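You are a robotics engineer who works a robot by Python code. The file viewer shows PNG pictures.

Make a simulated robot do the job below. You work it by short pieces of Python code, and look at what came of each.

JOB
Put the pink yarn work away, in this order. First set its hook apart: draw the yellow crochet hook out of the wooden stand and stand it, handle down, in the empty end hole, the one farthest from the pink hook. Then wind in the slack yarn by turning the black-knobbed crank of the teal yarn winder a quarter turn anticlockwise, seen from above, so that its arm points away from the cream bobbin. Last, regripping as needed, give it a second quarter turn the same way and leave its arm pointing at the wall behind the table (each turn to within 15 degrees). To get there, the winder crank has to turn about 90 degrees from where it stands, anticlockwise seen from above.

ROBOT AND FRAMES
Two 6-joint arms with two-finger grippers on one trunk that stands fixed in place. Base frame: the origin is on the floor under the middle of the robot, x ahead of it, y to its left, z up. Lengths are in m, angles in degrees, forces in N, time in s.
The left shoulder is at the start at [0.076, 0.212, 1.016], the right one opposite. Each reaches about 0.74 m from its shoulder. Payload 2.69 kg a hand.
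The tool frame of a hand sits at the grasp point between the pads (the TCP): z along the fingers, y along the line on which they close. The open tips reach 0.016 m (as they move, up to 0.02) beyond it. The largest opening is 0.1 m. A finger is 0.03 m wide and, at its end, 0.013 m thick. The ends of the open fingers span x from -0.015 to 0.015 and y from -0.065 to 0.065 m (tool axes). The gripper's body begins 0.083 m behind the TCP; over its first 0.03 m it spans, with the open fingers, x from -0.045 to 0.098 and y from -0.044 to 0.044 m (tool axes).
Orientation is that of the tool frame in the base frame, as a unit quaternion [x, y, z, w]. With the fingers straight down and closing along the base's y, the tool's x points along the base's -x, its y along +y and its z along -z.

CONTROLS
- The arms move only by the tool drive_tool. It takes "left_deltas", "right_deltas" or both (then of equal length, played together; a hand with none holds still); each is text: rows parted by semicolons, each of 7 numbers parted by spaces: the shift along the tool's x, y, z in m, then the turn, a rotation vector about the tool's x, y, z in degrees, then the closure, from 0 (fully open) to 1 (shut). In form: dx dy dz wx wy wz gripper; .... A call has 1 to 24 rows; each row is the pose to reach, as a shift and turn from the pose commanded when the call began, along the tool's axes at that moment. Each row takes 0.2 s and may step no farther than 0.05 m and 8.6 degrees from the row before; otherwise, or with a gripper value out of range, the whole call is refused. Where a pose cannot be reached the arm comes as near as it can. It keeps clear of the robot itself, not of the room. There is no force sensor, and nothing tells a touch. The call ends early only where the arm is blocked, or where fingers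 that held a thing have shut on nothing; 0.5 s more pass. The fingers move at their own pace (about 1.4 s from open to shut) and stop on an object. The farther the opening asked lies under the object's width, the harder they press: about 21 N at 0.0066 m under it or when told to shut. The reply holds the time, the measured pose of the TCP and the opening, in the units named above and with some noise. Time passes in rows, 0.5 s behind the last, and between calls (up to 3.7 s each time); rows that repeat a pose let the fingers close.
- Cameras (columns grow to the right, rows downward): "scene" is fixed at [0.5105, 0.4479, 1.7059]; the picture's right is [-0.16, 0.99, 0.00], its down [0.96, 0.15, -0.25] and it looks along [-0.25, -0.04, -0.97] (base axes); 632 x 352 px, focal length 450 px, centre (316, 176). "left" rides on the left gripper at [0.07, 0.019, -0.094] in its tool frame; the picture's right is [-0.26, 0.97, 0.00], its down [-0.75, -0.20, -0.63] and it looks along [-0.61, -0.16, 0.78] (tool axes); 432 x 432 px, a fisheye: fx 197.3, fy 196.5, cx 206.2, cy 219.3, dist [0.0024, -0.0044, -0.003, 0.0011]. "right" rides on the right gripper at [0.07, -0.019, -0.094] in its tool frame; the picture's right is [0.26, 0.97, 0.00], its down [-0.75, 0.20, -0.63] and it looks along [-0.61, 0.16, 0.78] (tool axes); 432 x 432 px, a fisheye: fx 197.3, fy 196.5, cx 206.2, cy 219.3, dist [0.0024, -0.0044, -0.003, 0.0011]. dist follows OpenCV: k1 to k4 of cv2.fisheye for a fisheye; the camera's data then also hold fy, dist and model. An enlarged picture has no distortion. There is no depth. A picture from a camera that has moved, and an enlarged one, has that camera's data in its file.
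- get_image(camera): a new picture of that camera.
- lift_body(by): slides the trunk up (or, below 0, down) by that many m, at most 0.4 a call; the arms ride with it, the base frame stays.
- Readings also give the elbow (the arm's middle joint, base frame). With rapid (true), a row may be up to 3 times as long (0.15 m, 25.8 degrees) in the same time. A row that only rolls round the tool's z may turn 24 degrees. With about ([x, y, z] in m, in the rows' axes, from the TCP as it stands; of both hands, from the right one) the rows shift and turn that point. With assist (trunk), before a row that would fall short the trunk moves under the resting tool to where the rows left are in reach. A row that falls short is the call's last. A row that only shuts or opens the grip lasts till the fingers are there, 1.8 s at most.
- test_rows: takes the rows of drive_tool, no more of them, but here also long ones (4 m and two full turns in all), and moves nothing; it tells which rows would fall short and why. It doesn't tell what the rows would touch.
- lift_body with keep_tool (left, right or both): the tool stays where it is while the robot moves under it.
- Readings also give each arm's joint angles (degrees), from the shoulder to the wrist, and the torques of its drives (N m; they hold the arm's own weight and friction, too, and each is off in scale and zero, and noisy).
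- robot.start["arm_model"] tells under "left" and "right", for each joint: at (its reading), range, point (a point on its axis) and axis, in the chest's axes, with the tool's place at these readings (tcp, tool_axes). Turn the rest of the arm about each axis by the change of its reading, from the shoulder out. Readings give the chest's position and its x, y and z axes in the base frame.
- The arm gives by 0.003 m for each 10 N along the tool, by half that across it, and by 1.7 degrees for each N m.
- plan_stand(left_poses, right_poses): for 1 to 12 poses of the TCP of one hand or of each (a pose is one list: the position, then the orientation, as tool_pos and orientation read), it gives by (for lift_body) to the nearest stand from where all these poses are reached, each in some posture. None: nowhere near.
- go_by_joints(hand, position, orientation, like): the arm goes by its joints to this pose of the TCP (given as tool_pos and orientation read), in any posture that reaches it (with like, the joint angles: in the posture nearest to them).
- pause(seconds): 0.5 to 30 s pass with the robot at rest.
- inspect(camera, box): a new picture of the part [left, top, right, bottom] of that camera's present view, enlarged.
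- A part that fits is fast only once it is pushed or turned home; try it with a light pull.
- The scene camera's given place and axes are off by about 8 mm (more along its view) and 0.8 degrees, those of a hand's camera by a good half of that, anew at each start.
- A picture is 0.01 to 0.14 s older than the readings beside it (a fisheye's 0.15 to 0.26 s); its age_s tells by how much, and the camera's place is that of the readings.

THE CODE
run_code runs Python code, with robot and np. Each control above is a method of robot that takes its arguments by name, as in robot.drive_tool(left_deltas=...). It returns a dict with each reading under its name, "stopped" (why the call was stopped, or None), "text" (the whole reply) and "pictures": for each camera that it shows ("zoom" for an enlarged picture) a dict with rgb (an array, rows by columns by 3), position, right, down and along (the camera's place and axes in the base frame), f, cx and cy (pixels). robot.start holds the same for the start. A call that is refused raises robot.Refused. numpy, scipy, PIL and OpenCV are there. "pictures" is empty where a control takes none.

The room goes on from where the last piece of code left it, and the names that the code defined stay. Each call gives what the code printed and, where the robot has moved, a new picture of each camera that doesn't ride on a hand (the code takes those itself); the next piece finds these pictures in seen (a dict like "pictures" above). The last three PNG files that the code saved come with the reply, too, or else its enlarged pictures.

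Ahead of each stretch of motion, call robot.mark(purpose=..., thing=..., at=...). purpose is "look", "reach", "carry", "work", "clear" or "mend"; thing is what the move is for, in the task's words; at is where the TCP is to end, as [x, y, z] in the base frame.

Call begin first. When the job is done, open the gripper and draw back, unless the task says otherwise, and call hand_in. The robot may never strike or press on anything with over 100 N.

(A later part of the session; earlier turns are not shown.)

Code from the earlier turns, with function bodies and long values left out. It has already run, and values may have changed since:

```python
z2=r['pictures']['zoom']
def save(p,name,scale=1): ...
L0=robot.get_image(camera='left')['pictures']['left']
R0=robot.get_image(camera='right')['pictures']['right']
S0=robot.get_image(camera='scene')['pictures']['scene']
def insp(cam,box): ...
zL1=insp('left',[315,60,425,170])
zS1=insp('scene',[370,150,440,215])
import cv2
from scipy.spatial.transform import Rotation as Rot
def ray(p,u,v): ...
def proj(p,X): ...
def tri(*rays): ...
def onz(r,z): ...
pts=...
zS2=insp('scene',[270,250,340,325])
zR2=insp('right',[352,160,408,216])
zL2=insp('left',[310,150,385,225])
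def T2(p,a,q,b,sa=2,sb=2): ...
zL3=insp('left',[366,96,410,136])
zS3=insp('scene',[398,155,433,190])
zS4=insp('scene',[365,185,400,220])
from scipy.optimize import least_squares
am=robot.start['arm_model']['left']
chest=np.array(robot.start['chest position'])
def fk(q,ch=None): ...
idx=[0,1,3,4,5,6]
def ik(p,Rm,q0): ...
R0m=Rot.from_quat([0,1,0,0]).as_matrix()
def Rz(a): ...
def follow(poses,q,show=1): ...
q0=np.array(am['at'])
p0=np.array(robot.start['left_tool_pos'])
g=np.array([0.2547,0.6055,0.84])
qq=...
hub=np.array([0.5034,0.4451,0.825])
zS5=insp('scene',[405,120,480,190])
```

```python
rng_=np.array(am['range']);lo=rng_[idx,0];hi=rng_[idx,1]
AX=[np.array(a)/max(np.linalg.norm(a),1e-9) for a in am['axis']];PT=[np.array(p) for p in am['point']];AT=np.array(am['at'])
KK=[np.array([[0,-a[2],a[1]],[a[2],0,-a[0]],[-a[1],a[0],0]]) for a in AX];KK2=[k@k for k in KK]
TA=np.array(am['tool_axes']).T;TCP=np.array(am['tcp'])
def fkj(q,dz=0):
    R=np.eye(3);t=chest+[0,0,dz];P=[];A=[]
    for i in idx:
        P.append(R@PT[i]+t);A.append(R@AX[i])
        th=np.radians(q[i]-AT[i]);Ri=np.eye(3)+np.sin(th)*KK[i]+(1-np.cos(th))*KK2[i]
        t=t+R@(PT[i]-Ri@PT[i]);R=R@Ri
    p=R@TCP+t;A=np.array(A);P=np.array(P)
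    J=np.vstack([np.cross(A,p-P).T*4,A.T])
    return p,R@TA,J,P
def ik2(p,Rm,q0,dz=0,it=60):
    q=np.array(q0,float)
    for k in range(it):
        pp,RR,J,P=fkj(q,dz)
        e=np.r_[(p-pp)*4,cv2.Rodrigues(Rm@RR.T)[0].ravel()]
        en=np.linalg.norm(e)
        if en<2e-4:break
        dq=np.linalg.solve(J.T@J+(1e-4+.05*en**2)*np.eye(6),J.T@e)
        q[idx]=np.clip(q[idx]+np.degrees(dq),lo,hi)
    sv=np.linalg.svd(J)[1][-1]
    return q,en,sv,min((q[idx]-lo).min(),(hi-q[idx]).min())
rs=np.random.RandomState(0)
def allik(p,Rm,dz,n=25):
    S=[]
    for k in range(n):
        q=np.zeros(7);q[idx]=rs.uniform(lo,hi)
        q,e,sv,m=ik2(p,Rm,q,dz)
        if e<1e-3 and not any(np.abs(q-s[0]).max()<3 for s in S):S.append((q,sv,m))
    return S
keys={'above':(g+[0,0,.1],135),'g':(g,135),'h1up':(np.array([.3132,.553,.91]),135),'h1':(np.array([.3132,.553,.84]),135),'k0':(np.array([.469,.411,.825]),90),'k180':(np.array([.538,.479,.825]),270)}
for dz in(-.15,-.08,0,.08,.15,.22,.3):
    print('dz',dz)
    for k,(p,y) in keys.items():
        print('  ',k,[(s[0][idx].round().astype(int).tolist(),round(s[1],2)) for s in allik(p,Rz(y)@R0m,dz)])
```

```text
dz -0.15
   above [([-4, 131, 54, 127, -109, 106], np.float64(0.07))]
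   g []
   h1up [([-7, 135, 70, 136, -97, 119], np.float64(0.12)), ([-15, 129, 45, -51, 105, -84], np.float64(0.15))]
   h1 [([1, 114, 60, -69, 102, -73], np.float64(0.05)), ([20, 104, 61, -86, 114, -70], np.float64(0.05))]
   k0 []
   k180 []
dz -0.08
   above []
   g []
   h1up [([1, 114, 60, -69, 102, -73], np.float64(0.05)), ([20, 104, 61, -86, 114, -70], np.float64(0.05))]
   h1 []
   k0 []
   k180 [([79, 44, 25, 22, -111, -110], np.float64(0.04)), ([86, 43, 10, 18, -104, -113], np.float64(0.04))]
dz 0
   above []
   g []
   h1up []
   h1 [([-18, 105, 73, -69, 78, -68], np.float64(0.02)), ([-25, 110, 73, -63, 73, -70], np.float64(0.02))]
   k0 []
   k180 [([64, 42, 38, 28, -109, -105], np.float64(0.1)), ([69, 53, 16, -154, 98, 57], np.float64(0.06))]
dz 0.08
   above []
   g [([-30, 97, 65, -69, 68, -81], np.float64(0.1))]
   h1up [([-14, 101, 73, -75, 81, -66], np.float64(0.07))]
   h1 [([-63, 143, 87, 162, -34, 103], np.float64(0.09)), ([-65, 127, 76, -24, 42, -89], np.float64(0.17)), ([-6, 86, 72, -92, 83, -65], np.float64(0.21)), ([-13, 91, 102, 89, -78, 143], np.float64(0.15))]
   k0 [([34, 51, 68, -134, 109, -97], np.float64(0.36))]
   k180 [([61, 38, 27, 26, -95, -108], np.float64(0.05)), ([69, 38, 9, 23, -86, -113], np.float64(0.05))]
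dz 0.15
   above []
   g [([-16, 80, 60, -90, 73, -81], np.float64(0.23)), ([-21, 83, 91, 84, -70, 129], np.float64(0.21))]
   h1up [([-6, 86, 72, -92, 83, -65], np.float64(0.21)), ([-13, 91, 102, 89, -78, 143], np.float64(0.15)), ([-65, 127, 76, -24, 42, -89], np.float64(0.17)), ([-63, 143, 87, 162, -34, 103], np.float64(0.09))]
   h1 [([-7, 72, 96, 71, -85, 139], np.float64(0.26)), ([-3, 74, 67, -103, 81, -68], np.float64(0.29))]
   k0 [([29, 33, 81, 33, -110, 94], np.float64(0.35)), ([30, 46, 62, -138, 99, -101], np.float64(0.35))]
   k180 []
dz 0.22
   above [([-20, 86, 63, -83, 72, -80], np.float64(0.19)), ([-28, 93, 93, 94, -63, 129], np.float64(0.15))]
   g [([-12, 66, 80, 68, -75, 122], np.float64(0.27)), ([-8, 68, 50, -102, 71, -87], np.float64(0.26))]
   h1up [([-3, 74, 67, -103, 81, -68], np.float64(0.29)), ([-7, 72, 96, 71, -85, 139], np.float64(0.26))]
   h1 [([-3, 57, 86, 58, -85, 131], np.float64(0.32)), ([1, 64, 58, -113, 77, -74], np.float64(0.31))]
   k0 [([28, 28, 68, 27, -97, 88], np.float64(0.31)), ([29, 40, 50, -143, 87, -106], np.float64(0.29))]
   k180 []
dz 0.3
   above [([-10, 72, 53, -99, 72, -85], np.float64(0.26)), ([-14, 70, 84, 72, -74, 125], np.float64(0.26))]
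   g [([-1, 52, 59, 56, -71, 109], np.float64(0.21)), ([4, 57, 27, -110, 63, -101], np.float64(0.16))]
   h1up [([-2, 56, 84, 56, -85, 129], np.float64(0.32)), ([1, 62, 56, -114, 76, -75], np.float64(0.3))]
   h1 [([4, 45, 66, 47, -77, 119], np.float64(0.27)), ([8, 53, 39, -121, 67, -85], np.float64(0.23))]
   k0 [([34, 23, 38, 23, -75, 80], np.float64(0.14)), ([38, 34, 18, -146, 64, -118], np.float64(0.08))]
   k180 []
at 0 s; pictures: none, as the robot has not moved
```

```python
def fol(seq,q,show=1,quiet=False):
    w=[0,9,999]
    for i,(p,Rm,dz) in enumerate(seq):
        q,e,sv,m=ik2(p,Rm,q,dz)
        w=[max(w[0],e),min(w[1],sv),min(w[2],m)]
        if not quiet and(i%show==0 or i==len(seq)-1): print(i,p.round(3),round(dz,2),q[idx].round(0),'e%.3f sv%.2f m%.0f det%.2f'%(e,sv,m,np.linalg.det(fkj(q,dz)[2])),'elb',fkj(q,dz)[3][2].round(2))
    return q,w
pre=g+[0,0,.10]
for DZ in(.22,):
  for keep in(0,1):
    print('DZ',DZ,'keep',keep)
    seq=[(p0+[0,0,(1-keep)*d],R0m,d) for d in np.linspace(0,DZ,9)]
    pa=seq[-1][0]
    seq+=[(pa+(pre-pa)*t,Rz(135*t)@R0m,DZ) for t in np.linspace(0,1,17)[1:]]
    seq+=[(pre+(g-pre)*t,Rz(135)@R0m,DZ) for t in np.linspace(0,1,5)[1:]]
    fol(seq,q0,2)
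```

```text
DZ 0.22 keep 0
0 [0.256 0.282 1.022] 0.0 [  19.  134.  119.  -42.   87. -155.] e0.000 sv0.24 m13 det0.48 elb [0.06 0.42 1.22]
2 [0.256 0.282 1.078] 0.06 [  19.  134.  119.  -42.   87. -155.] e0.000 sv0.24 m13 det0.48 elb [0.06 0.42 1.27]
4 [0.256 0.282 1.132] 0.11 [  19.  134.  119.  -42.   87. -155.] e0.000 sv0.24 m13 det0.48 elb [0.06 0.42 1.33]
6 [0.256 0.282 1.188] 0.16 [  19.  134.  119.  -42.   87. -155.] e0.000 sv0.24 m13 det0.48 elb [0.06 0.42 1.38]
8 [0.256 0.282 1.242] 0.22 [  19.  134.  119.  -42.   87. -155.] e0.000 sv0.24 m13 det0.48 elb [0.06 0.42 1.44]
10 [0.256 0.322 1.205] 0.22 [  26.  112.  119.  -59.  101. -128.] e0.015 sv0.02 m14 det0.13 elb [0.09 0.48 1.35]
12 [0.256 0.363 1.167] 0.22 [  34.   96.  120.  -62.  115. -101.] e0.698 sv0.21 m0 det-0.05 elb [0.13 0.49 1.29]
14 [0.256 0.403 1.129] 0.22 [ -24.  146.  113.  -52.   48. -115.] e0.288 sv0.07 m1 det0.53 elb [0.16 0.38 1.45]
16 [0.255 0.444 1.091] 0.22 [ -30.  136.  107.  -56.   50. -101.] e0.372 sv0.12 m11 det0.47 elb [0.15 0.42 1.41]
18 [0.255 0.484 1.053] 0.22 [-10.  94. 101. -87.  81. -94.] e0.400 sv0.20 m34 det-0.31 elb [0.08 0.5  1.25]
20 [0.255 0.525 1.016] 0.22 [ -63.  132.   88.  -40.   32. -100.] e0.219 sv0.09 m3 det0.42 elb [0.17 0.45 1.35]
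22 [0.255 0.565 0.978] 0.22 [-55. 112.  79. -49.  46. -96.] e0.250 sv0.14 m11 det0.15 elb [0.09 0.49 1.32]
24 [0.255 0.606 0.94 ] 0.22 [ -66.  122.   73.  -12.   38. -108.] e0.405 sv0.13 m0 det0.34 elb [0.13 0.47 1.33]
26 [0.255 0.606 0.89 ] 0.22 [ -66.  125.   78.    4.   29. -120.] e0.748 sv0.13 m0 det0.31 elb [0.15 0.47 1.34]
28 [0.255 0.606 0.84 ] 0.22 [ -66.  129.   87.   27.   20. -140.] e1.025 sv0.11 m0 det0.19 elb [0.16 0.46 1.34]
DZ 0.22 keep 1
0 [0.256 0.282 1.022] 0.0 [  19.  134.  119.  -42.   87. -155.] e0.000 sv0.24 m13 det0.48 elb [0.06 0.42 1.22]
2 [0.256 0.282 1.022] 0.06 [  13.  129.  126.  -50.   79. -148.] e0.000 sv0.18 m18 det0.33 elb [0.08 0.44 1.25]
4 [0.256 0.282 1.022] 0.11 [   2.  129.  132.  -58.   67. -145.] e0.000 sv0.15 m12 det0.26 elb [0.09 0.44 1.31]
6 [0.256 0.282 1.022] 0.16 [ -15.  137.  135.  -64.   47. -144.] e0.000 sv0.18 m9 det0.23 elb [0.13 0.41 1.38]
8 [0.256 0.282 1.022] 0.22 [ -35.  147.  134.  -67.   24. -142.] e0.053 sv0.21 m0 det0.18 elb [0.19 0.38 1.43]
10 [0.256 0.322 1.012] 0.22 [ -34.  134.  129.  -76.   36. -128.] e0.000 sv0.16 m13 det0.18 elb [0.15 0.43 1.4 ]
12 [0.256 0.363 1.002] 0.22 [ -23.  109.  123.  -86.   61. -117.] e0.010 sv0.04 m21 det-0.00 elb [0.09 0.49 1.32]
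14 [0.256 0.403 0.992] 0.22 [ -61.  147.  114.  -60.   12. -117.] e0.064 sv0.02 m0 det0.20 elb [0.23 0.4  1.37]
16 [0.255 0.444 0.981] 0.22 [ -45.  116.  108.  -77.   40. -105.] e0.260 sv0.15 m21 det0.10 elb [0.11 0.48 1.34]
18 [0.255 0.484 0.971] 0.22 [-24.  94.  98. -91.  67. -93.] e0.107 sv0.07 m42 det-0.34 elb [0.06 0.5  1.25]
20 [0.255 0.525 0.961] 0.22 [-39. 103.  88. -72.  54. -94.] e0.046 sv0.07 m27 det-0.11 elb [0.06 0.5  1.29]
22 [0.255 0.565 0.95 ] 0.22 [-32.  95.  76. -75.  62. -88.] e0.000 sv0.12 m34 det-0.34 elb [0.05 0.5  1.26]
24 [0.255 0.606 0.94 ] 0.22 [-20.  86.  63. -83.  72. -80.] e0.000 sv0.19 m43 det-0.65 elb [0.05 0.5  1.22]
26 [0.255 0.606 0.89 ] 0.22 [-13.  77.  58. -94.  72. -82.] e0.000 sv0.25 m43 det-0.91 elb [0.06 0.49 1.17]
28 [0.255 0.606 0.84 ] 0.22 [  -8.   68.   50. -102.   71.  -87.] e0.000 sv0.26 m44 det-1.05 elb [0.07 0.48 1.13]
at 0 s; pictures: none, as the robot has not moved
```

```python
print('dresser corner',*T2(S0,(578,678),R0,(668,460)),*T2(S0,(578,678),L0,(556,531)))
n=np.array([.7106,.7036,0]);u=np.array([-.7036,.7106,0]);Z=np.array([0,0,1.])
yt,_=T2(zS3,(628,330),zL3,(560,714)); yp,_=T2(zS3,(689,194),zL3,(738,708)); yb,_=T2(zS3,(548,490),zL3,(412,721))
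print(yb,yt,yp)
ax=(yp-yb);ax/=np.linalg.norm(ax);print(ax,np.degrees(np.arccos(ax[2])))
def frame(zdir,xdir):
    z=np.array(zdir,float);z/=np.linalg.norm(z);x=xdir-z*(z@xdir);x/=np.linalg.norm(x);return np.c_[x,np.cross(z,x),z]
Rg=frame(-ax,-u)
g=yb+ax*(0.84-yb[2])/ax[2];pre=g+0.135*ax;print(g,pre)
qp,e,sv,m=ik2(pre,Rg,[-20,86,0,63,-83,72,-80],.24);print(qp,e,sv,m)
for t in np.linspace(0,1,11):
    p,R,_,_=fkj(q0+(qp-q0)*t,.24);print(p,R[:,2])
Rv=frame(-Z,-u)
h1=np.array([.3132,.553,.804])
qq,_=fol([(pre,Rg,.24),(g+.07*ax,Rg,.24),(g,Rg,.24),(g+.07*ax,Rv,.24),(h1+.1*Z,Rv,.24),(h1+.036*Z,Rv,.24),(h1+.14*Z,Rv,.24)],qp)
for dz in(.08,.12):
  for tl in (8,13):
    print(dz,tl)
    Rk=frame(-Z-np.tan(np.radians(tl))*n,-n)
    fol([(hub+Rz(a)@np.array([-.0345,-.034,0]),Rz(a)@Rk,dz) for a in range(0,181,15)]+[(hub+np.array([.0345,.034,0.08]),Rz(180)@Rk,dz)],[34,51,0,68,-134,109,-140],6)
```

```text
dresser corner [0.6293 0.3998 0.7753] [0.0256, 0.0256] [0.6046 0.3948 0.8221] [0.0171, 0.0171]
[0.2567 0.6072 0.8053] [0.2549 0.6036 0.8583] [0.2543 0.5998 0.9024]
[-0.0243 -0.076   0.9968] 4.5783204097048085
[0.2559 0.6045 0.84  ] [0.2526 0.5943 0.9746]
[-35.1868  96.9798   0.      73.4491 -73.345   57.6854 -73.8073] 3.022136714815854e-05 0.10433185295414085 30.813206150264428
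[0.2555 0.2827 1.2622] [ 0.      0.0001 -1.    ]
[0.2846 0.2981 1.2485] [ 0.0271 -0.0527 -0.9982]
[0.3108 0.3178 1.2304] [ 0.0542 -0.0937 -0.9941]
[0.3326 0.3421 1.2078] [ 0.0803 -0.1208 -0.9894]
[0.3487 0.3708 1.181 ] [ 0.1032 -0.1329 -0.9857]
[0.3576 0.4034 1.1502] [ 0.1205 -0.1294 -0.9842]
[0.3579 0.4393 1.1162] [ 0.1292 -0.1109 -0.9854]
[0.3484 0.4775 1.0801] [ 0.1263 -0.0787 -0.9889]
[0.328  0.517  1.0433] [ 0.1091 -0.0349 -0.9934]
[0.2961 0.5564 1.0075] [ 0.0755  0.0178 -0.997 ]
[0.2526 0.5943 0.9746] [ 0.0243  0.076  -0.9968]
0 [0.253 0.594 0.975] 0.24 [-35.  97.  73. -73.  58. -74.] e0.000 sv0.10 m31 det-0.28 elb [0.05 0.5  1.29]
1 [0.254 0.599 0.91 ] 0.24 [-19.  79.  66. -95.  66. -75.] e0.000 sv0.27 m47 det-0.83 elb [0.05 0.5  1.2 ]
2 [0.256 0.605 0.84 ] 0.24 [  -9.   66.   53. -107.   65.  -83.] e0.000 sv0.28 m50 det-1.07 elb [0.06 0.48 1.14]
3 [0.254 0.599 0.91 ] 0.24 [-15.  77.  60. -94.  72. -81.] e0.000 sv0.26 m43 det-0.90 elb [0.06 0.49 1.19]
4 [0.313 0.553 0.904] 0.24 [  -2.   70.   65. -107.   80.  -70.] e0.000 sv0.30 m35 det-1.13 elb [0.09 0.48 1.16]
5 [0.313 0.553 0.84 ] 0.24 [   2.   61.   54. -115.   75.  -76.] e0.000 sv0.30 m40 det-1.26 elb [0.1  0.46 1.12]
6 [0.313 0.553 0.944] 0.24 [  -4.   77.   69. -101.   82.  -67.] e0.000 sv0.27 m33 det-0.98 elb [0.09 0.49 1.19]
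0.08 8
0 [0.469 0.411 0.825] 0.08 [  39.   50.   57. -133.  111. -148.] e0.000 sv0.31 m4 det-1.44 elb [0.26 0.41 0.98]
6 [0.537 0.411 0.825] 0.08 [  46.   47.   45. -136.   97.  -63.] e0.000 sv0.25 m18 det-1.37 elb [0.28 0.39 1.  ]
12 [0.538 0.479 0.825] 0.08 [  49.   50.   38. -146.   91.   21.] e0.000 sv0.20 m18 det-1.15 elb [0.29 0.4  1.02]
13 [0.538 0.479 0.905] 0.08 [  55.   54.   42. -146.  102.   21.] e0.000 sv0.23 m13 det-1.20 elb [0.29 0.41 1.05]
0.08 13
0 [0.469 0.411 0.825] 0.08 [  43.   50.   48. -134.  113. -152.] e0.000 sv0.26 m2 det-1.34 elb [0.27 0.41 0.99]
6 [0.537 0.411 0.825] 0.08 [  44.   49.   46. -130.   94.  -63.] e0.000 sv0.26 m21 det-1.40 elb [0.27 0.4  0.99]
12 [0.538 0.479 0.825] 0.08 [  44.   50.   48. -146.   91.   25.] e0.000 sv0.27 m18 det-1.36 elb [0.27 0.41 1.  ]
13 [0.538 0.479 0.905] 0.08 [  50.   55.   52. -145.  102.   26.] e0.000 sv0.28 m13 det-1.36 elb [0.28 0.42 1.04]
0.12 8
0 [0.469 0.411 0.825] 0.12 [  37.   48.   53. -136.  106. -150.] e0.000 sv0.29 m9 det-1.47 elb [0.25 0.4  1.01]
6 [0.537 0.411 0.825] 0.12 [  45.   45.   40. -137.   91.  -65.] e0.000 sv0.23 m24 det-1.28 elb [0.28 0.39 1.03]
12 [0.538 0.479 0.825] 0.12 [  48.   47.   32. -147.   84.   19.] e0.000 sv0.17 m17 det-0.98 elb [0.29 0.39 1.05]
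13 [0.538 0.479 0.905] 0.12 [  52.   52.   41. -146.   97.   21.] e0.000 sv0.22 m18 det-1.20 elb [0.29 0.41 1.07]
0.12 13
0 [0.469 0.411 0.825] 0.12 [  41.   47.   44. -136.  107. -155.] e0.000 sv0.24 m8 det-1.32 elb [0.27 0.4  1.02]
6 [0.537 0.411 0.825] 0.12 [  42.   46.   41. -131.   88.  -66.] e0.000 sv0.24 m27 det-1.32 elb [0.27 0.39 1.02]
12 [0.538 0.479 0.825] 0.12 [  42.   48.   43. -147.   84.   24.] e0.000 sv0.24 m17 det-1.28 elb [0.27 0.4  1.03]
13 [0.538 0.479 0.905] 0.12 [  47.   53.   51. -145.   97.   26.] e0.000 sv0.28 m18 det-1.38 elb [0.27 0.41 1.06]
at 0 s; pictures: none, as the robot has not moved
```

```python
pre=g+0.125*ax
qp,_,_,_=ik2(pre,Rg,qp,.24)
def show(r):
    for k in('stopped','clock','left_tool_pos','left_orientation','left_width','left_joint angles','left_joint torques','chest position'): print(k,r.get(k))
robot.mark(purpose='reach',thing='yellow crochet hook',at=g.round(4).tolist())
r=robot.lift_body(by=0.24);show(r)
r=robot.go_by_joints(hand='left',position=pre.tolist(),orientation=Rot.from_matrix(Rg).as_quat().tolist(),like=qp.round(1).tolist());print(r['text'])
print(pre,Rot.from_matrix(Rg).as_quat())
r1=r
L1=robot.get_image(camera='left')['pictures']['left'];save(L1,'a.png',2)
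print({k:v for k,v in L1.items() if k!='rgb'})
print([proj(L1,X)*2 for X in(h1,yb,yt,yp)])
```

```text
stopped None
clock 3.4
left_tool_pos [0.2558, 0.2817, 1.2606]
left_orientation [-0.001, 1.0, 0.0, -0.001]
left_width 0.1
left_joint angles [19.1, 133.7, 0.0, 118.7, -42.6, 87.4, -154.1]
left_joint torques [3.93, 5.73, -0.25, -3.43, 0.97, 0.11, -0.03]
chest position [0.0003, 0.0013, 1.2549]
clock: 5.5
left_tool_pos: [0.2529, 0.5947, 0.9647]
left_orientation: [0.923, -0.382, -0.003, -0.039]
left_width: 0.1
left_joint angles: [-30.4, 92.9, 0.0, 72.0, -78.8, 60.9, -73.2]
left_joint torques: [2.68, 9.7, -0.1, -0.91, 0.73, 0.01, 0.02]
left_elbow: [0.0484, 0.5006, 1.2705]
right_tool_pos: [0.5327, 0.0299, 1.2321]
right_orientation: [0.001, 1.0, 0.001, 0.0]
right_width: 0.0998
right_joint angles: [107.3, 3.1, 0.0, 14.1, -156.9, 114.8, -155.5]
right_joint torques: [13.5, 6.17, 0.48, 4.4, 0.75, 0.12, -0.06]
right_elbow: [0.3482, -0.1087, 1.3625]
trunk travel left (down, up): [-0.813, 0.127]
chest position: [0.0004, 0.001, 1.2549]
chest axes: [[1.0, 0.0003, -0.0003], [-0.0003, 1.0, 0.0], [0.0003, 0.0, 1.0]]
[0.2528 0.595  0.9646] [ 0.9224 -0.3841 -0.0034 -0.0398]
{'position': array([0.2874, 0.5247, 1.0552]), 'right': array([-0.8646, -0.4991, -0.0569]), 'down': array([-0.4046,  0.6246,  0.668 ]), 'along': array([-0.298 ,  0.6006, -0.742 ]), 'f': 197.3, 'cx': 206.2, 'cy': 219.3, 'fy': 196.5, 'dist': array([ 0.0024, -0.0044, -0.003 ,  0.0011]), 'model': 'fisheye', 'age_s': 0.221}
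[array([375.1241, 169.3379]), array([411.7813, 281.6397]), array([412.2113, 309.6706]), array([411.9775, 342.9322])]
at 5 s; pictures: scene, a.png
```

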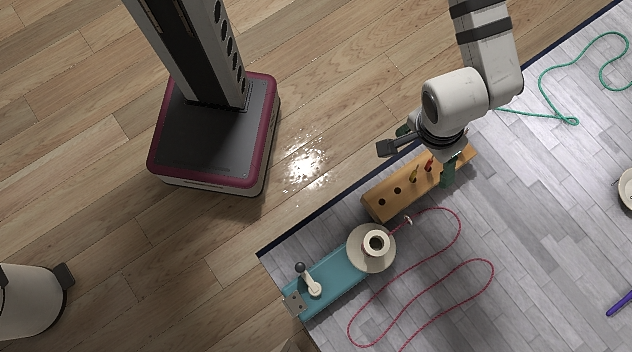

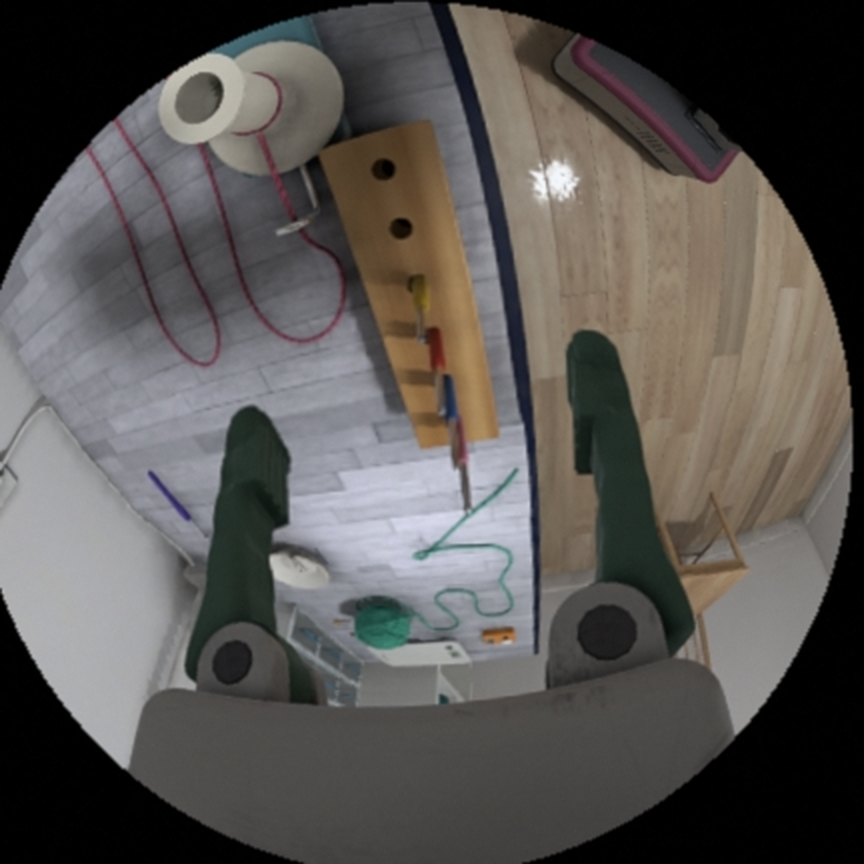

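```python
zA=insp('left',[150,50,270,170]); zB=insp('left',[165,125,275,235]); zC=insp('scene',[370,110,490,200])
save(zA,'a.png',2);save(zB,'b.png',2);save(zC,'c.png',2)
for z in (zA,zB,zC): print({k:v for k,v in z.items() if k!='rgb'})
```

```text
{'position': array([0.2874, 0.5247, 1.0552]), 'right': array([-0.8646, -0.4991, -0.0569]), 'down': array([-0.4046,  0.6246,  0.668 ]), 'along': array([-0.298 ,  0.6006, -0.742 ]), 'f': 441.0, 'cx': 202.4, 'cy': 544.8, 'age_s': 0.221}
{'position': array([0.2874, 0.5247, 1.0552]), 'right': array([-0.8646, -0.4991, -0.0569]), 'down': array([-0.4046,  0.6246,  0.668 ]), 'along': array([-0.298 ,  0.6006, -0.742 ]), 'f': 687.0, 'cx': 158.8, 'cy': 374.6, 'age_s': 0.221}
{'position': array([0.5105, 0.4479, 1.7059]), 'right': array([-0.1551,  0.9879,  0.    ]), 'down': array([ 0.9564,  0.1502, -0.2504]), 'along': array([-0.2474, -0.0388, -0.9681]), 'f': 1761.7, 'cx': -129.9, 'cy': 258.1, 'age_s': 0.053}
at 5 s; pictures: a.png, b.png, c.png
```

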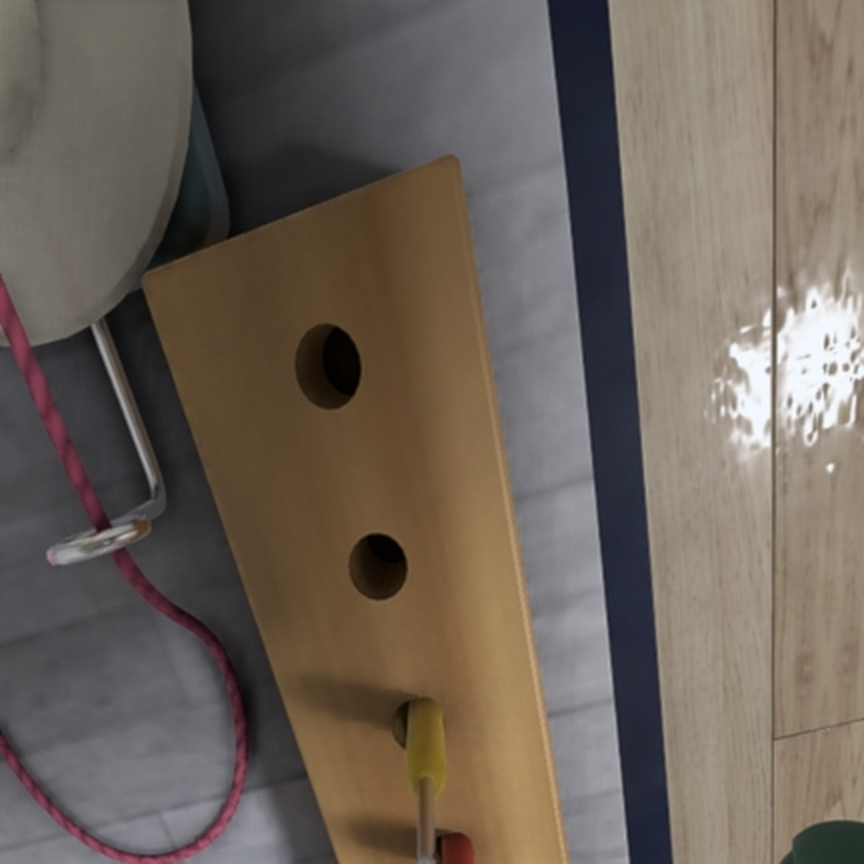

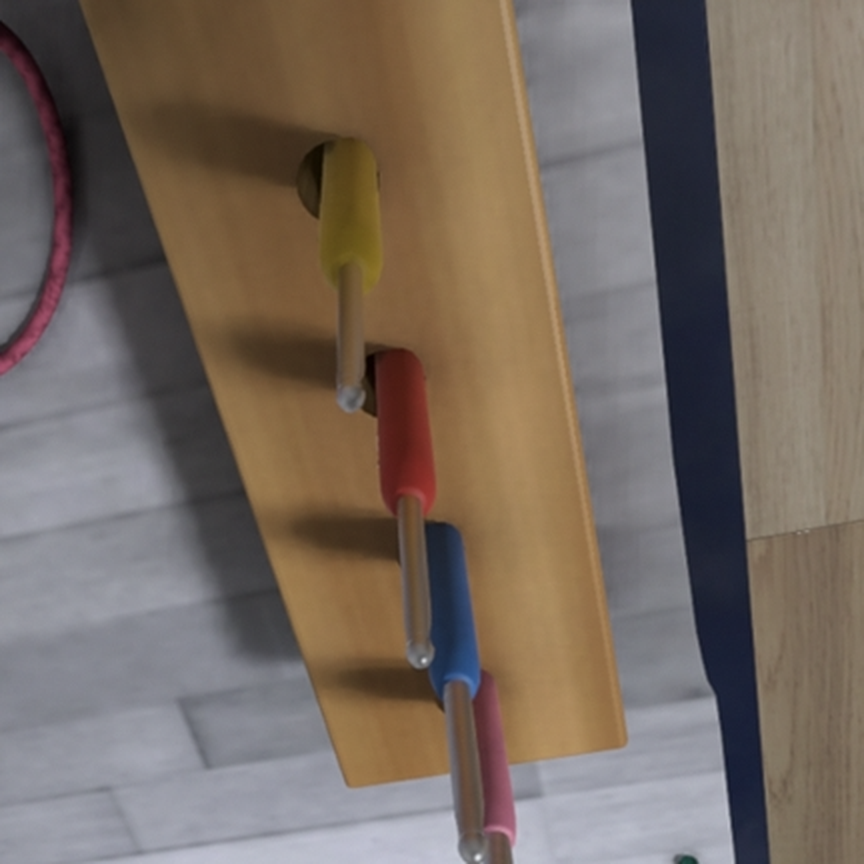

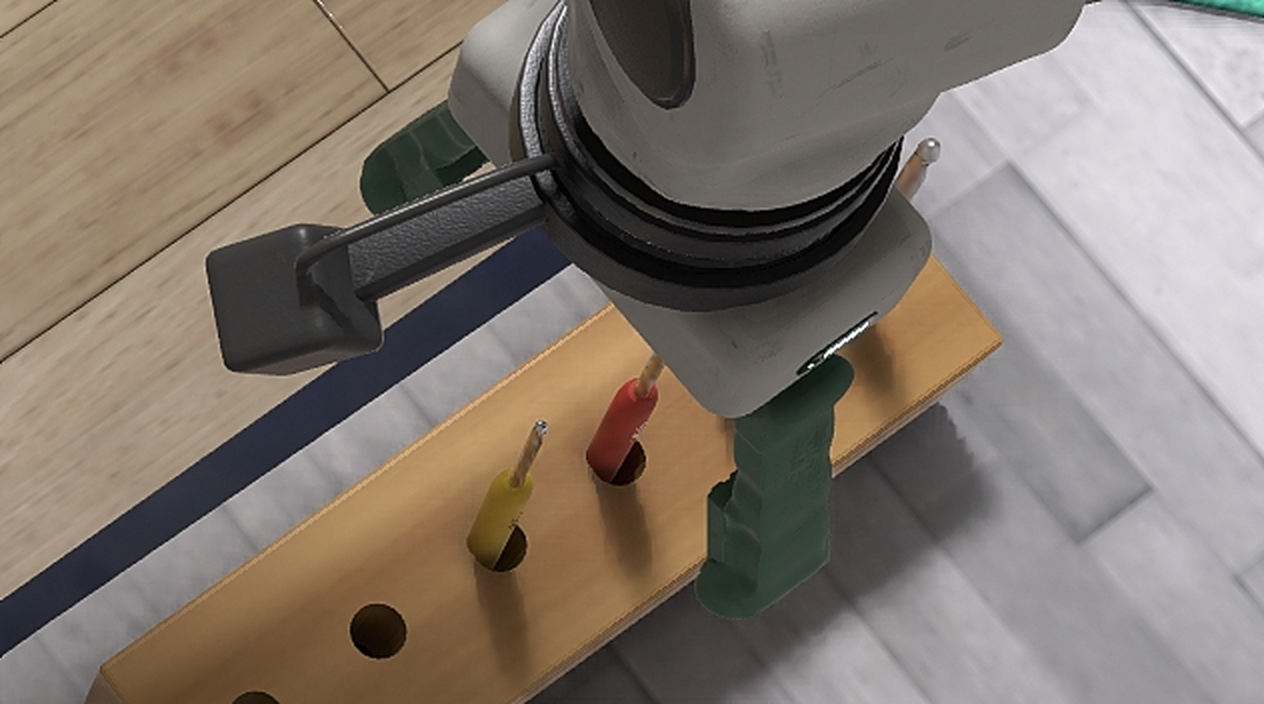

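```python
OBS=[]
def ob(name,p,uv,cam,pose,s=2): OBS.append((name,p,np.array(uv,float)/s,cam,pose))
for k,(a,b) in pts.items():
    ob(k,zS1,a,'S','s');ob(k,zL1,b,'L','l0')
ob('h1',zL2,(445,120),'L','l0');ob('ytip',zL3,(738,708),'L','l0')
ob('h1',zA,(328,367),'L','l1');ob('h2',zA,(378,567),'L','l1');ob('h3',zB,(338,181),'L','l1');ob('ytop',zB,(351,272),'L','l1');ob('ytip',zB,(350,397),'L','l1')
ob('rtip',zB,(420,654),'L','l1');ob('rtip',zS5,(558,328),'S','s');ob('btip',zB,(473,848),'L','l1');ob('btip',zS5,(724,209),'S','s')
ob('rtop',zB,(411,503),'L','l1');ob('rtop',zS3,(948,101),'S','s');ob('rtop',zL3,(735,567),'L','l0')
ob('c1',zB,(347,788),'L','l1');ob('c1',zS5,(984,338),'S','s');ob('c2',zB,(628,747),'L','l1');ob('c2',zS5,(769,82),'S','s')
ob('c3',zA,(457,152),'L','l1');ob('c3',zS1,(165,493),'S','s')
ob('bob',z2,(401,103),'S','s',1);ob('bob',zL2,(498,571),'L','l0');ob('bob',L1,(199,97),'L','l1')
for k,(a,b) in {'screw1':((530,443),(188,528)),'screw2':((591,533),(182,577)),'knobc':((587,164),(548,428)),'hub':((726,367),(362,504)),'tablecorner':((164,33),(44,179)),'mat':((199,80),(46,220))}.items():
    ob(k,zS2,a,'S','s');ob(k,zR2,b,'R','r0')
def corr(p,c,e=None):
    M=np.c_[p['right'],p['down'],p['along']];c=c if e is None else c+e
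    M2=M@cv2.Rodrigues(np.array(c[3:]))[0]
    q=dict(p);q['position']=p['position']+M@c[:3];q['right'],q['down'],q['along']=M2.T;return q
def BA(verbose=True):
    names=sorted({o[0] for o in OBS});poses=sorted({o[4] for o in OBS});cams=['S','L','R']
    X0=np.array([tri(*[ray(o[1],*o[2]) for o in OBS if o[0]==k])[0] for k in names])
    sc={'S':np.r_[.005,.005,.008,[np.radians(.5)]*3],'L':np.r_[[.0025]*3,[np.radians(.3)]*3]};sc['R']=sc['L'];sp=np.r_[[.0004]*3,[np.radians(.08)]*3]
    def un(x):
        C={c:x[6*i:6*i+6]*sc[c] for i,c in enumerate(cams)};E={c:x[18+6*i:24+6*i]*sp for i,c in enumerate(poses)}
        return C,E,dict(zip(names,X0+.001*x[18+6*len(poses):].reshape(-1,3)))
    def f(x):
        C,E,X=un(x);r=[(proj(corr(o[1],C[o[3]],E[o[4]]),X[o[0]])-o[2])/.8 for o in OBS]
        lev=[(X[k][2]-X['h1'][2])/.0004 for k in('h2','h3','h4','h5')]+[(X[k][2]-X['c1'][2])/.0008 for k in('c2','c3')]
        return np.r_[np.concatenate(r),lev,x[:18+6*len(poses)]]
    s=least_squares(f,np.zeros(18+6*len(poses)+X0.size));C,E,X=un(s.x)
    cov=np.linalg.inv(s.jac.T@s.jac);sd=np.sqrt(np.diag(cov))[18+6*len(poses):].reshape(-1,3)
    if verbose:
        for c in cams:print(c,C[c][:3]*1000,np.degrees(C[c][3:]))
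        for k,d in zip(names,sd):print(k,X[k],d.round(1))
        rr=s.fun[:2*len(OBS)].reshape(-1,2)*.8;print('rms',rr.std(),[(o[0],o[4],e.round(1).tolist()) for o,e in zip(OBS,rr) if np.abs(e).max()>1.2])
    return C,E,X
C,E,X=BA()
zF=insp('left',[90,140,350,370]);save(zF,'a.png',2);print({k:v for k,v in zF.items() if k!='rgb'})
```

```text
S [-1.3022  2.9098  3.6714] [ 0.2328 -0.0227 -0.3533]
L [-1.0011  1.8745 -0.0406] [ 0.506  -0.2306 -0.1959]
R [ 0.8593 -0.0244  0.9006] [ 0.2468 -0.0633  0.1914]
bob [0.4045 0.5427 0.8743] [1.5 1.2 3. ]
btip [0.1966 0.6538 0.9024] [1.  1.7 2.9]
c1 [0.1768 0.7353 0.8033] [1.3 2.2 3.3]
c2 [0.1274 0.6863 0.8036] [1.4 1.9 3.4]
c3 [0.3043 0.5088 0.8029] [0.9 0.9 3.3]
corner [0.3049 0.5095 0.7535] [1.  1.  3.9]
h1 [0.3113 0.5508 0.8038] [1.  1.1 3.3]
h2 [0.2829 0.5794 0.8038] [0.9 1.2 3.3]
h3 [0.2546 0.6077 0.8038] [0.9 1.3 3.3]
h4 [0.2262 0.6361 0.8039] [0.9 1.5 3.3]
h5 [0.1979 0.6647 0.8039] [1.  1.7 3.3]
hub [0.5027 0.4444 0.796 ] [2.1 1.2 4.7]
knobc [0.4682 0.4106 0.8352] [2.  1.1 4.2]
mat [0.4602 0.319  0.7513] [2.  1.3 4.7]
rtip [0.2251 0.6252 0.9035] [1.  1.5 3. ]
rtop [0.225  0.6292 0.8577] [0.9 1.5 3.1]
screw1 [0.5245 0.4066 0.7901] [2.2 1.3 4.6]
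screw2 [0.54   0.4222 0.79  ] [2.2 1.3 4.6]
tablecorner [0.4513 0.3093 0.7509] [2.  1.3 4.7]
ytip [0.2532 0.5971 0.9031] [0.8 1.3 2.9]
ytop [0.2531 0.6011 0.8572] [0.8 1.3 3.2]
rms 0.377137751132888 []
{'position': array([0.2874, 0.5247, 1.0552]), 'right': array([-0.8646, -0.4991, -0.0569]), 'down': array([-0.4046,  0.6246,  0.668 ]), 'along': array([-0.298 ,  0.6006, -0.742 ]), 'f': 202.9, 'cx': 180.2, 'cy': 137.6, 'age_s': 0.221}
at 5 s; pictures: a.png
```

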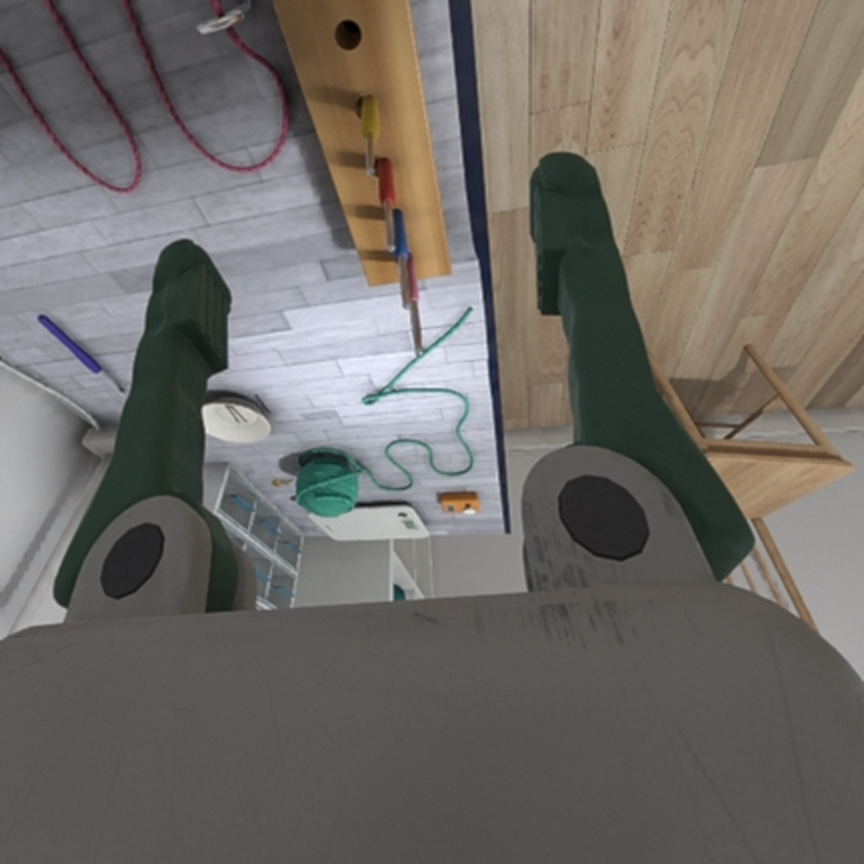

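```python
cmd={'p':pre.copy(),'R':Rg.copy()}
def pose(r): return np.array(r['left_tool_pos']),Rot.from_quat(r['left_orientation']).as_matrix()
def rows(seq):
    out=[]
    for p,R,c in seq:
        d=cmd['R'].T@(p-cmd['p']);w=Rot.from_matrix(cmd['R'].T@R).as_rotvec(degrees=True)
        out.append(' '.join('%.5f'%v for v in np.r_[d,w,c]))
    return '; '.join(out)
def drive(seq,**k):
    r=robot.drive_tool(left_deltas=rows(seq),**k);show(r)
    if r['stopped'] is None: cmd['p'],cmd['R']=seq[-1][0].copy(),seq[-1][1].copy()
    else: print(r['text']);cmd['p'],cmd['R']=pose(r)
    p,R=pose(r);print('err mm',(p-seq[-1][0])*1000,'deg',Rot.from_matrix(R@seq[-1][1].T).as_rotvec(degrees=True))
    return r
def slerp(A,B,t): return Rot.from_rotvec(Rot.from_matrix(B@A.T).as_rotvec()*t).as_matrix()@A
p1,R1=pose(r1)
zc=corr(zF,C['L'])
rr_=[ray(zc,133/2,561/2),ray(zc,604/2,517/2)]
for xx in(.01,.015,.02,.025):
    o=[]
    for a,d in rr_:
        a=R1.T@(a-p1);d=R1.T@d;o.append(a+d*(xx-a[0])/d[0])
    print(o)
ax=X['ytip']-X['ytop'];ax/=np.linalg.norm(ax);print(ax)
ax=np.array([-.018,-.078,.9968]);ax/=np.linalg.norm(ax)
g=X['ytop']-0.019*ax;Rg=frame(-ax,-u);print(g)
seq=[(g+h*ax,Rg,c) for h,c in zip([.112,.092,.068,.044,.024,.009,0],[.12,.26,.4,.52,.62,.68,.68])]
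print(robot.test_rows(left_deltas=rows(seq))['text'])
robot.mark(purpose='reach',thing='yellow crochet hook',at=g.round(4).tolist())
r2=drive(seq)
L2=robot.get_image(camera='left')['pictures']['left'];save(L2,'a.png',2)
zD=insp('left',[130,110,290,290]);save(zD,'b.png',2)
zE=insp('left',[110,15,250,155]);save(zE,'c.png',2)
```

```text
[array([ 0.01  , -0.0335, -0.0752]), array([ 0.01  ,  0.032 , -0.0754])]
[array([ 0.015 , -0.0292, -0.077 ]), array([ 0.015 ,  0.0308, -0.0771])]
[array([ 0.02  , -0.0249, -0.0787]), array([ 0.02  ,  0.0296, -0.0788])]
[array([ 0.025 , -0.0207, -0.0804]), array([ 0.025 ,  0.0283, -0.0805])]
[ 0.0026 -0.0883  0.9961]
[0.2534 0.6026 0.8383]
every row is in reach
stopped None
clock 7.3
left_tool_pos [0.2533, 0.6019, 0.8389]
left_orientation [0.923, -0.382, -0.007, -0.04]
left_width 0.0323
left_joint angles [-9.7, 66.2, 0.0, 53.9, -107.1, 65.1, -82.1]
left_joint torques [2.79, 11.31, -0.06, 1.11, 0.74, -0.16, 0.0]
chest position [0.0003, 0.0013, 1.2549]
err mm [-0.0955 -0.7238  0.6397] deg [0.0664 0.0018 0.235 ]
at 7 s; pictures: scene, a.png, b.png, c.png
```

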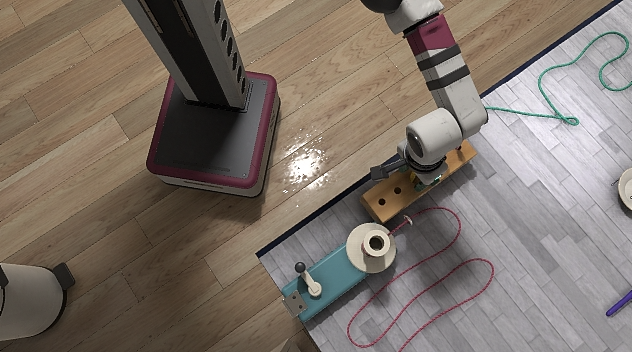

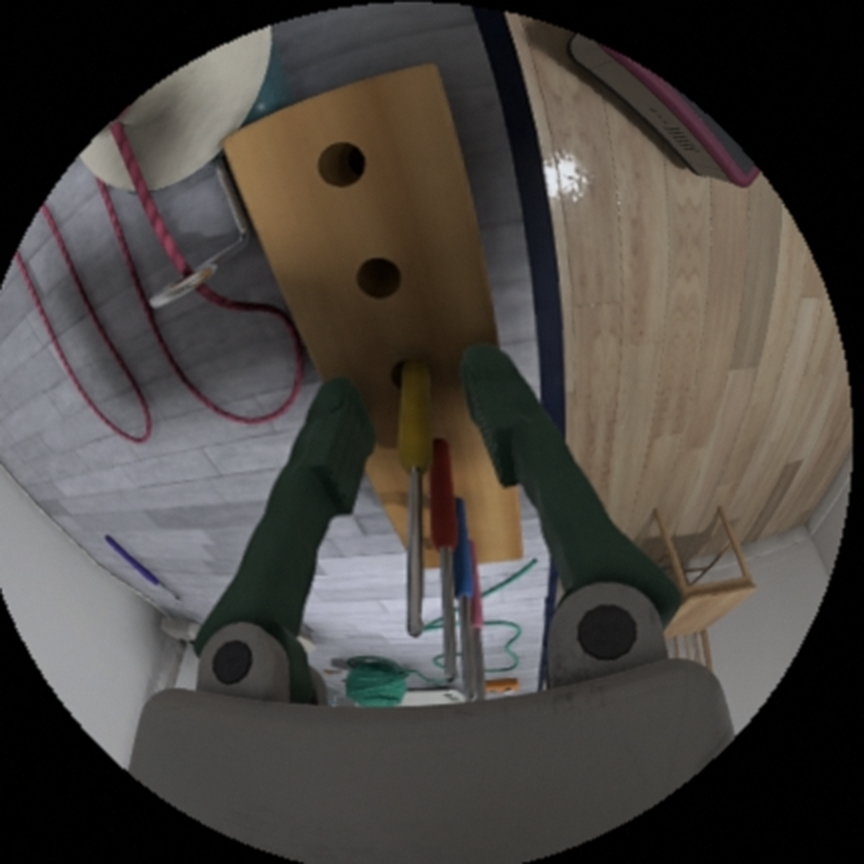

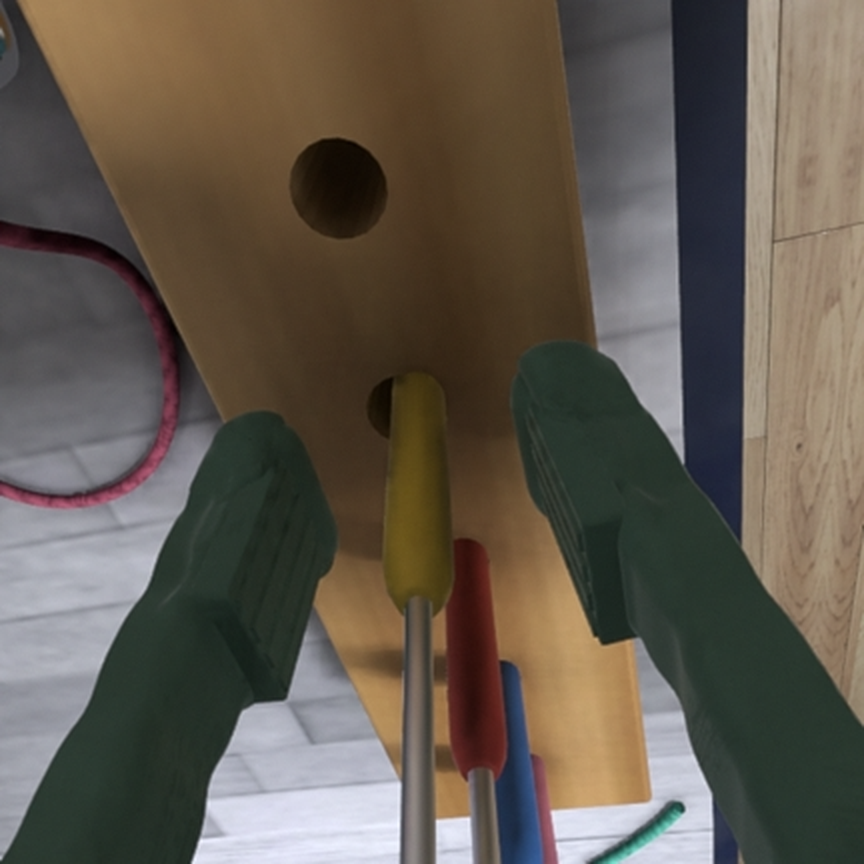

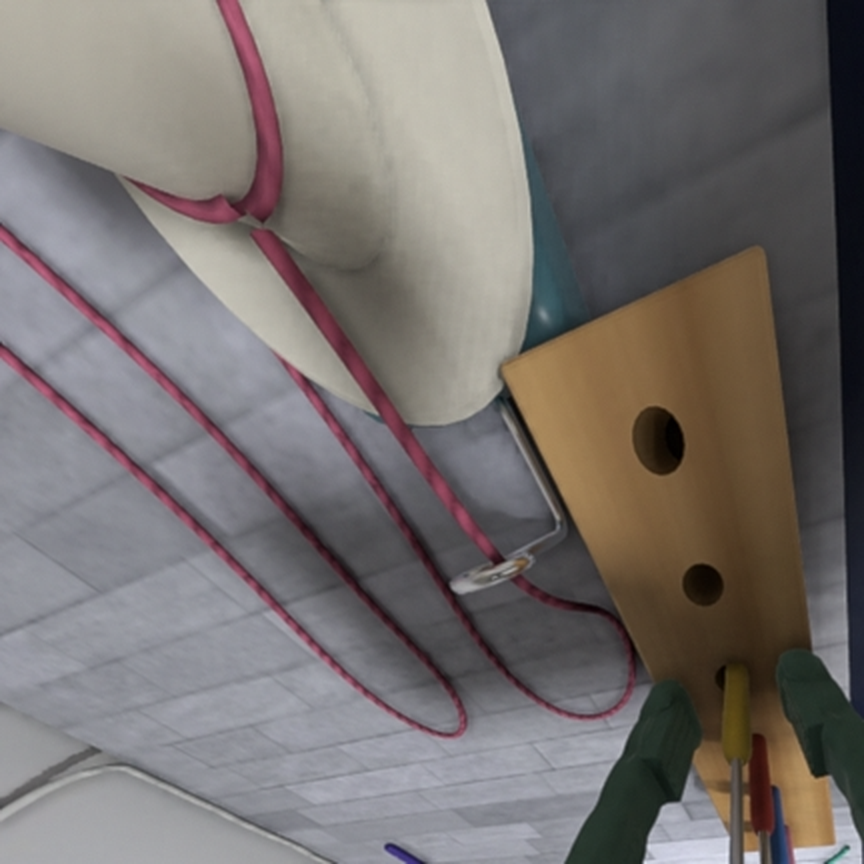

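```python
ob('h1',zE,(659,442),'L','l2');ob('h2',zE,(703,585),'L','l2');ob('h2',zD,(338.5,189),'L','l2');ob('h3',zD,(407,407),'L','l2');ob('ytip',L2,(415,628),'L','l2');ob('c2',zD,(652,801),'L','l2');ob('c3',zE,(763,243),'L','l2');ob('rtip',L2,(450,677),'L','l2')
C,E,X=BA()
p2,R2=pose(r2)
print('in tool',R2.T@(X['ytop']-p2),R2.T@(X['ytip']-p2))
r3=drive([(g,Rg,1.0)])
L3=robot.get_image(camera='left')['pictures']['left'];save(L3,'a.png',2)
zG=insp('left',[130,165,290,325]);save(zG,'b.png',2)
```

```text
S [-1.4065  3.1422  0.4523] [ 0.1659 -0.0345 -0.3   ]
L [-1.5384  1.8631  0.875 ] [ 0.4959 -0.2242 -0.2131]
R [0.2547 0.6579 1.1737] [ 0.1671 -0.1497  0.25  ]
bob [0.406  0.5432 0.8725] [1.1 1.  2.6]
btip [0.197  0.6551 0.9005] [1.  1.1 2.6]
c1 [0.1773 0.7371 0.8007] [1.2 1.3 2.7]
c2 [0.1275 0.6879 0.8007] [1.2 1.2 2.7]
c3 [0.3053 0.5091 0.8005] [0.7 0.7 2.7]
corner [0.306  0.5099 0.7509] [0.8 0.8 3.2]
h1 [0.3125 0.5515 0.8015] [0.7 0.8 2.6]
h2 [0.284  0.5803 0.8015] [0.7 0.8 2.6]
h3 [0.2555 0.6086 0.8015] [0.8 0.9 2.6]
h4 [0.2269 0.6373 0.8016] [0.9 1.  2.6]
h5 [0.1985 0.666  0.8016] [0.9 1.1 2.6]
hub [0.5048 0.4443 0.796 ] [1.3 1.2 4.6]
knobc [0.4702 0.4103 0.8352] [1.2 1.1 4.2]
mat [0.4622 0.3185 0.7515] [1.3 1.3 4.7]
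rtip [0.2256 0.6264 0.9016] [0.9 0.9 2.5]
rtop [0.2256 0.6304 0.8556] [0.8 0.9 2.5]
screw1 [0.5266 0.4063 0.7902] [1.3 1.3 4.6]
screw2 [0.5423 0.422  0.79  ] [1.4 1.3 4.6]
tablecorner [0.4532 0.3088 0.7512] [1.3 1.3 4.6]
ytip [0.2538 0.598  0.9011] [0.8 0.8 2.4]
ytop [0.2538 0.6021 0.8551] [0.8 0.9 2.6]
rms 0.3700531197791704 []
in tool [-0.0005 -0.0016 -0.0161] [ 0.0004 -0.0019 -0.0623]
stopped None
clock 8.6
left_tool_pos [0.2533, 0.6021, 0.8389]
left_orientation [0.923, -0.382, -0.007, -0.04]
left_width 0.0099
left_joint angles [-9.7, 66.2, 0.0, 53.8, -107.1, 65.1, -82.2]
left_joint torques [3.13, 11.44, -0.19, 1.46, 0.81, -0.04, 0.0]
chest position [0.0003, 0.0013, 1.2549]
err mm [-0.0955 -0.5238  0.6397] deg [0.0664 0.0018 0.235 ]
at 9 s; pictures: scene, a.png, b.png
```

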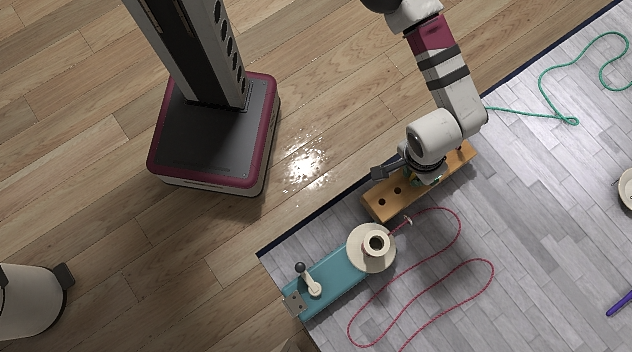

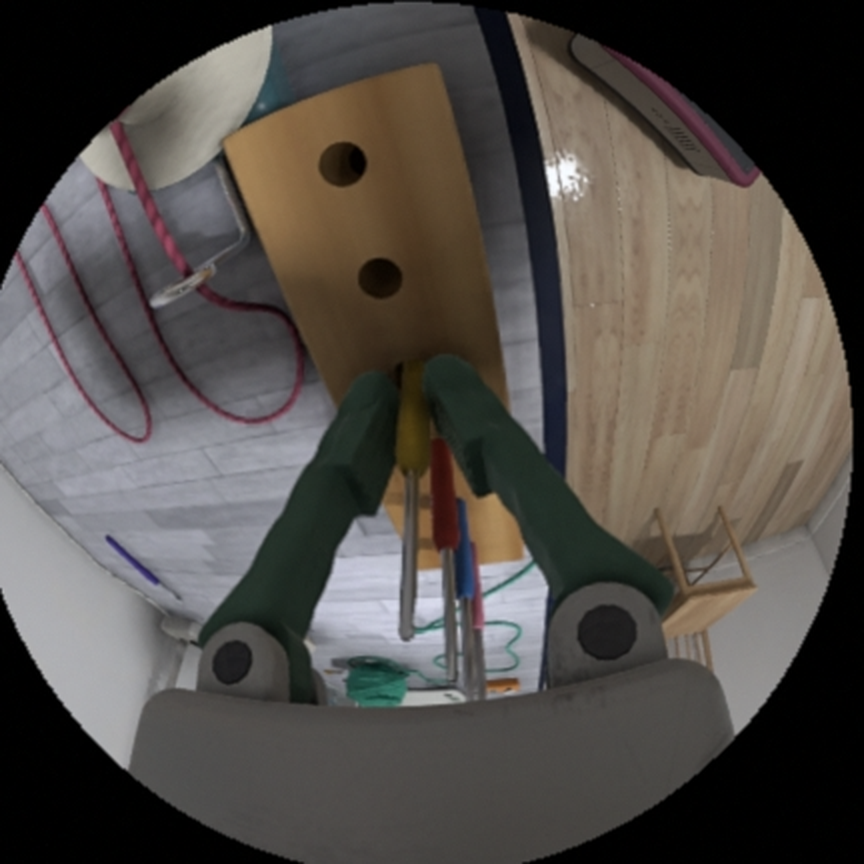

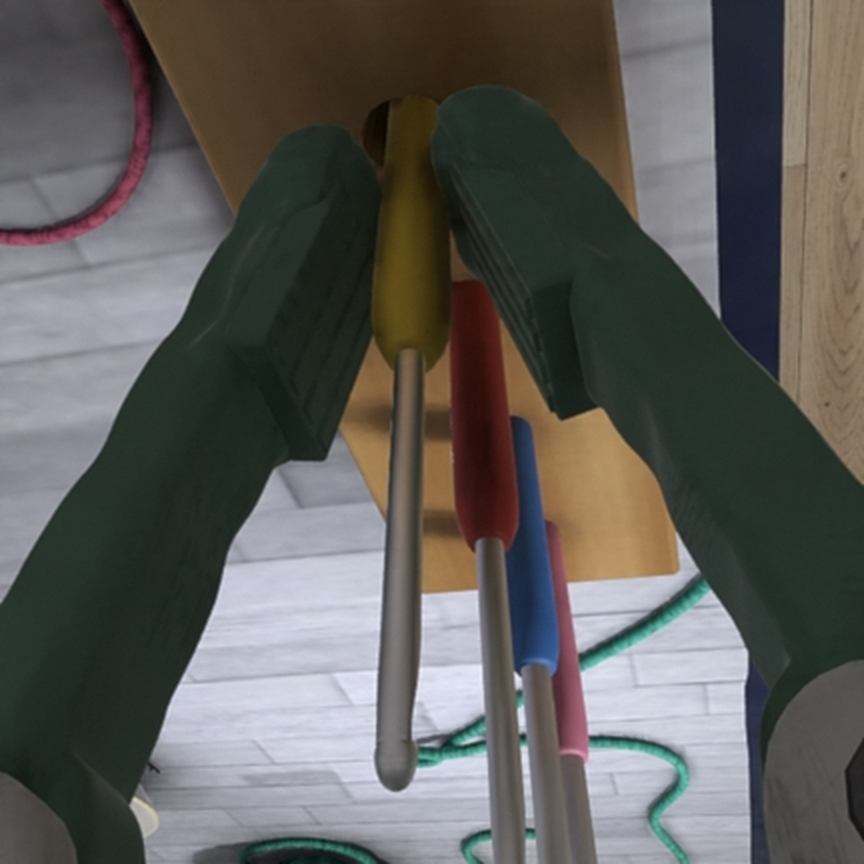

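```python
h1=X['h1'].copy()
up=(ax+Z)/2
top=g+0.064*up
above=np.array([h1[0],h1[1],0.897])
seq=[(g+h*up,Rg,1) for h in(.005,.016,.032,.048,.060)]
for t,zz in zip([.06,.25,.52,.78,.94,1],[.905,.908,.908,.905,.901,.897]):
    p=top+(above-top)*t;p[2]=zz;seq.append((p,slerp(Rg,Rv,t),1))
print(robot.test_rows(left_deltas=rows(seq))['text'])
robot.mark(purpose='carry',thing='yellow crochet hook to the empty end hole',at=[round(h1[0],4),round(h1[1],4),0.84])
r4=drive(seq)
L4=robot.get_image(camera='left')['pictures']['left'];save(L4,'a.png',2)
zH=insp('left',[165,120,250,205]);save(zH,'b.png',2)
zI=insp('scene',[355,165,425,220]);save(zI,'c.png',2)
```

```text
every row is in reach
stopped None
clock 11.0
left_tool_pos [0.314, 0.5546, 0.8966]
left_orientation [0.923, -0.386, 0.0, 0.0]
left_width 0.0099
left_joint angles [-1.4, 69.2, 0.0, 63.5, -108.3, 79.7, -70.9]
left_joint torques [5.3, 11.06, -0.1, 1.81, 0.86, 0.09, 0.05]
chest position [0.0004, 0.0013, 1.2549]
err mm [ 1.5277  3.142  -0.4   ] deg [ 0.     -0.     -0.1059]
at 11 s; pictures: scene, a.png, b.png, c.png
```

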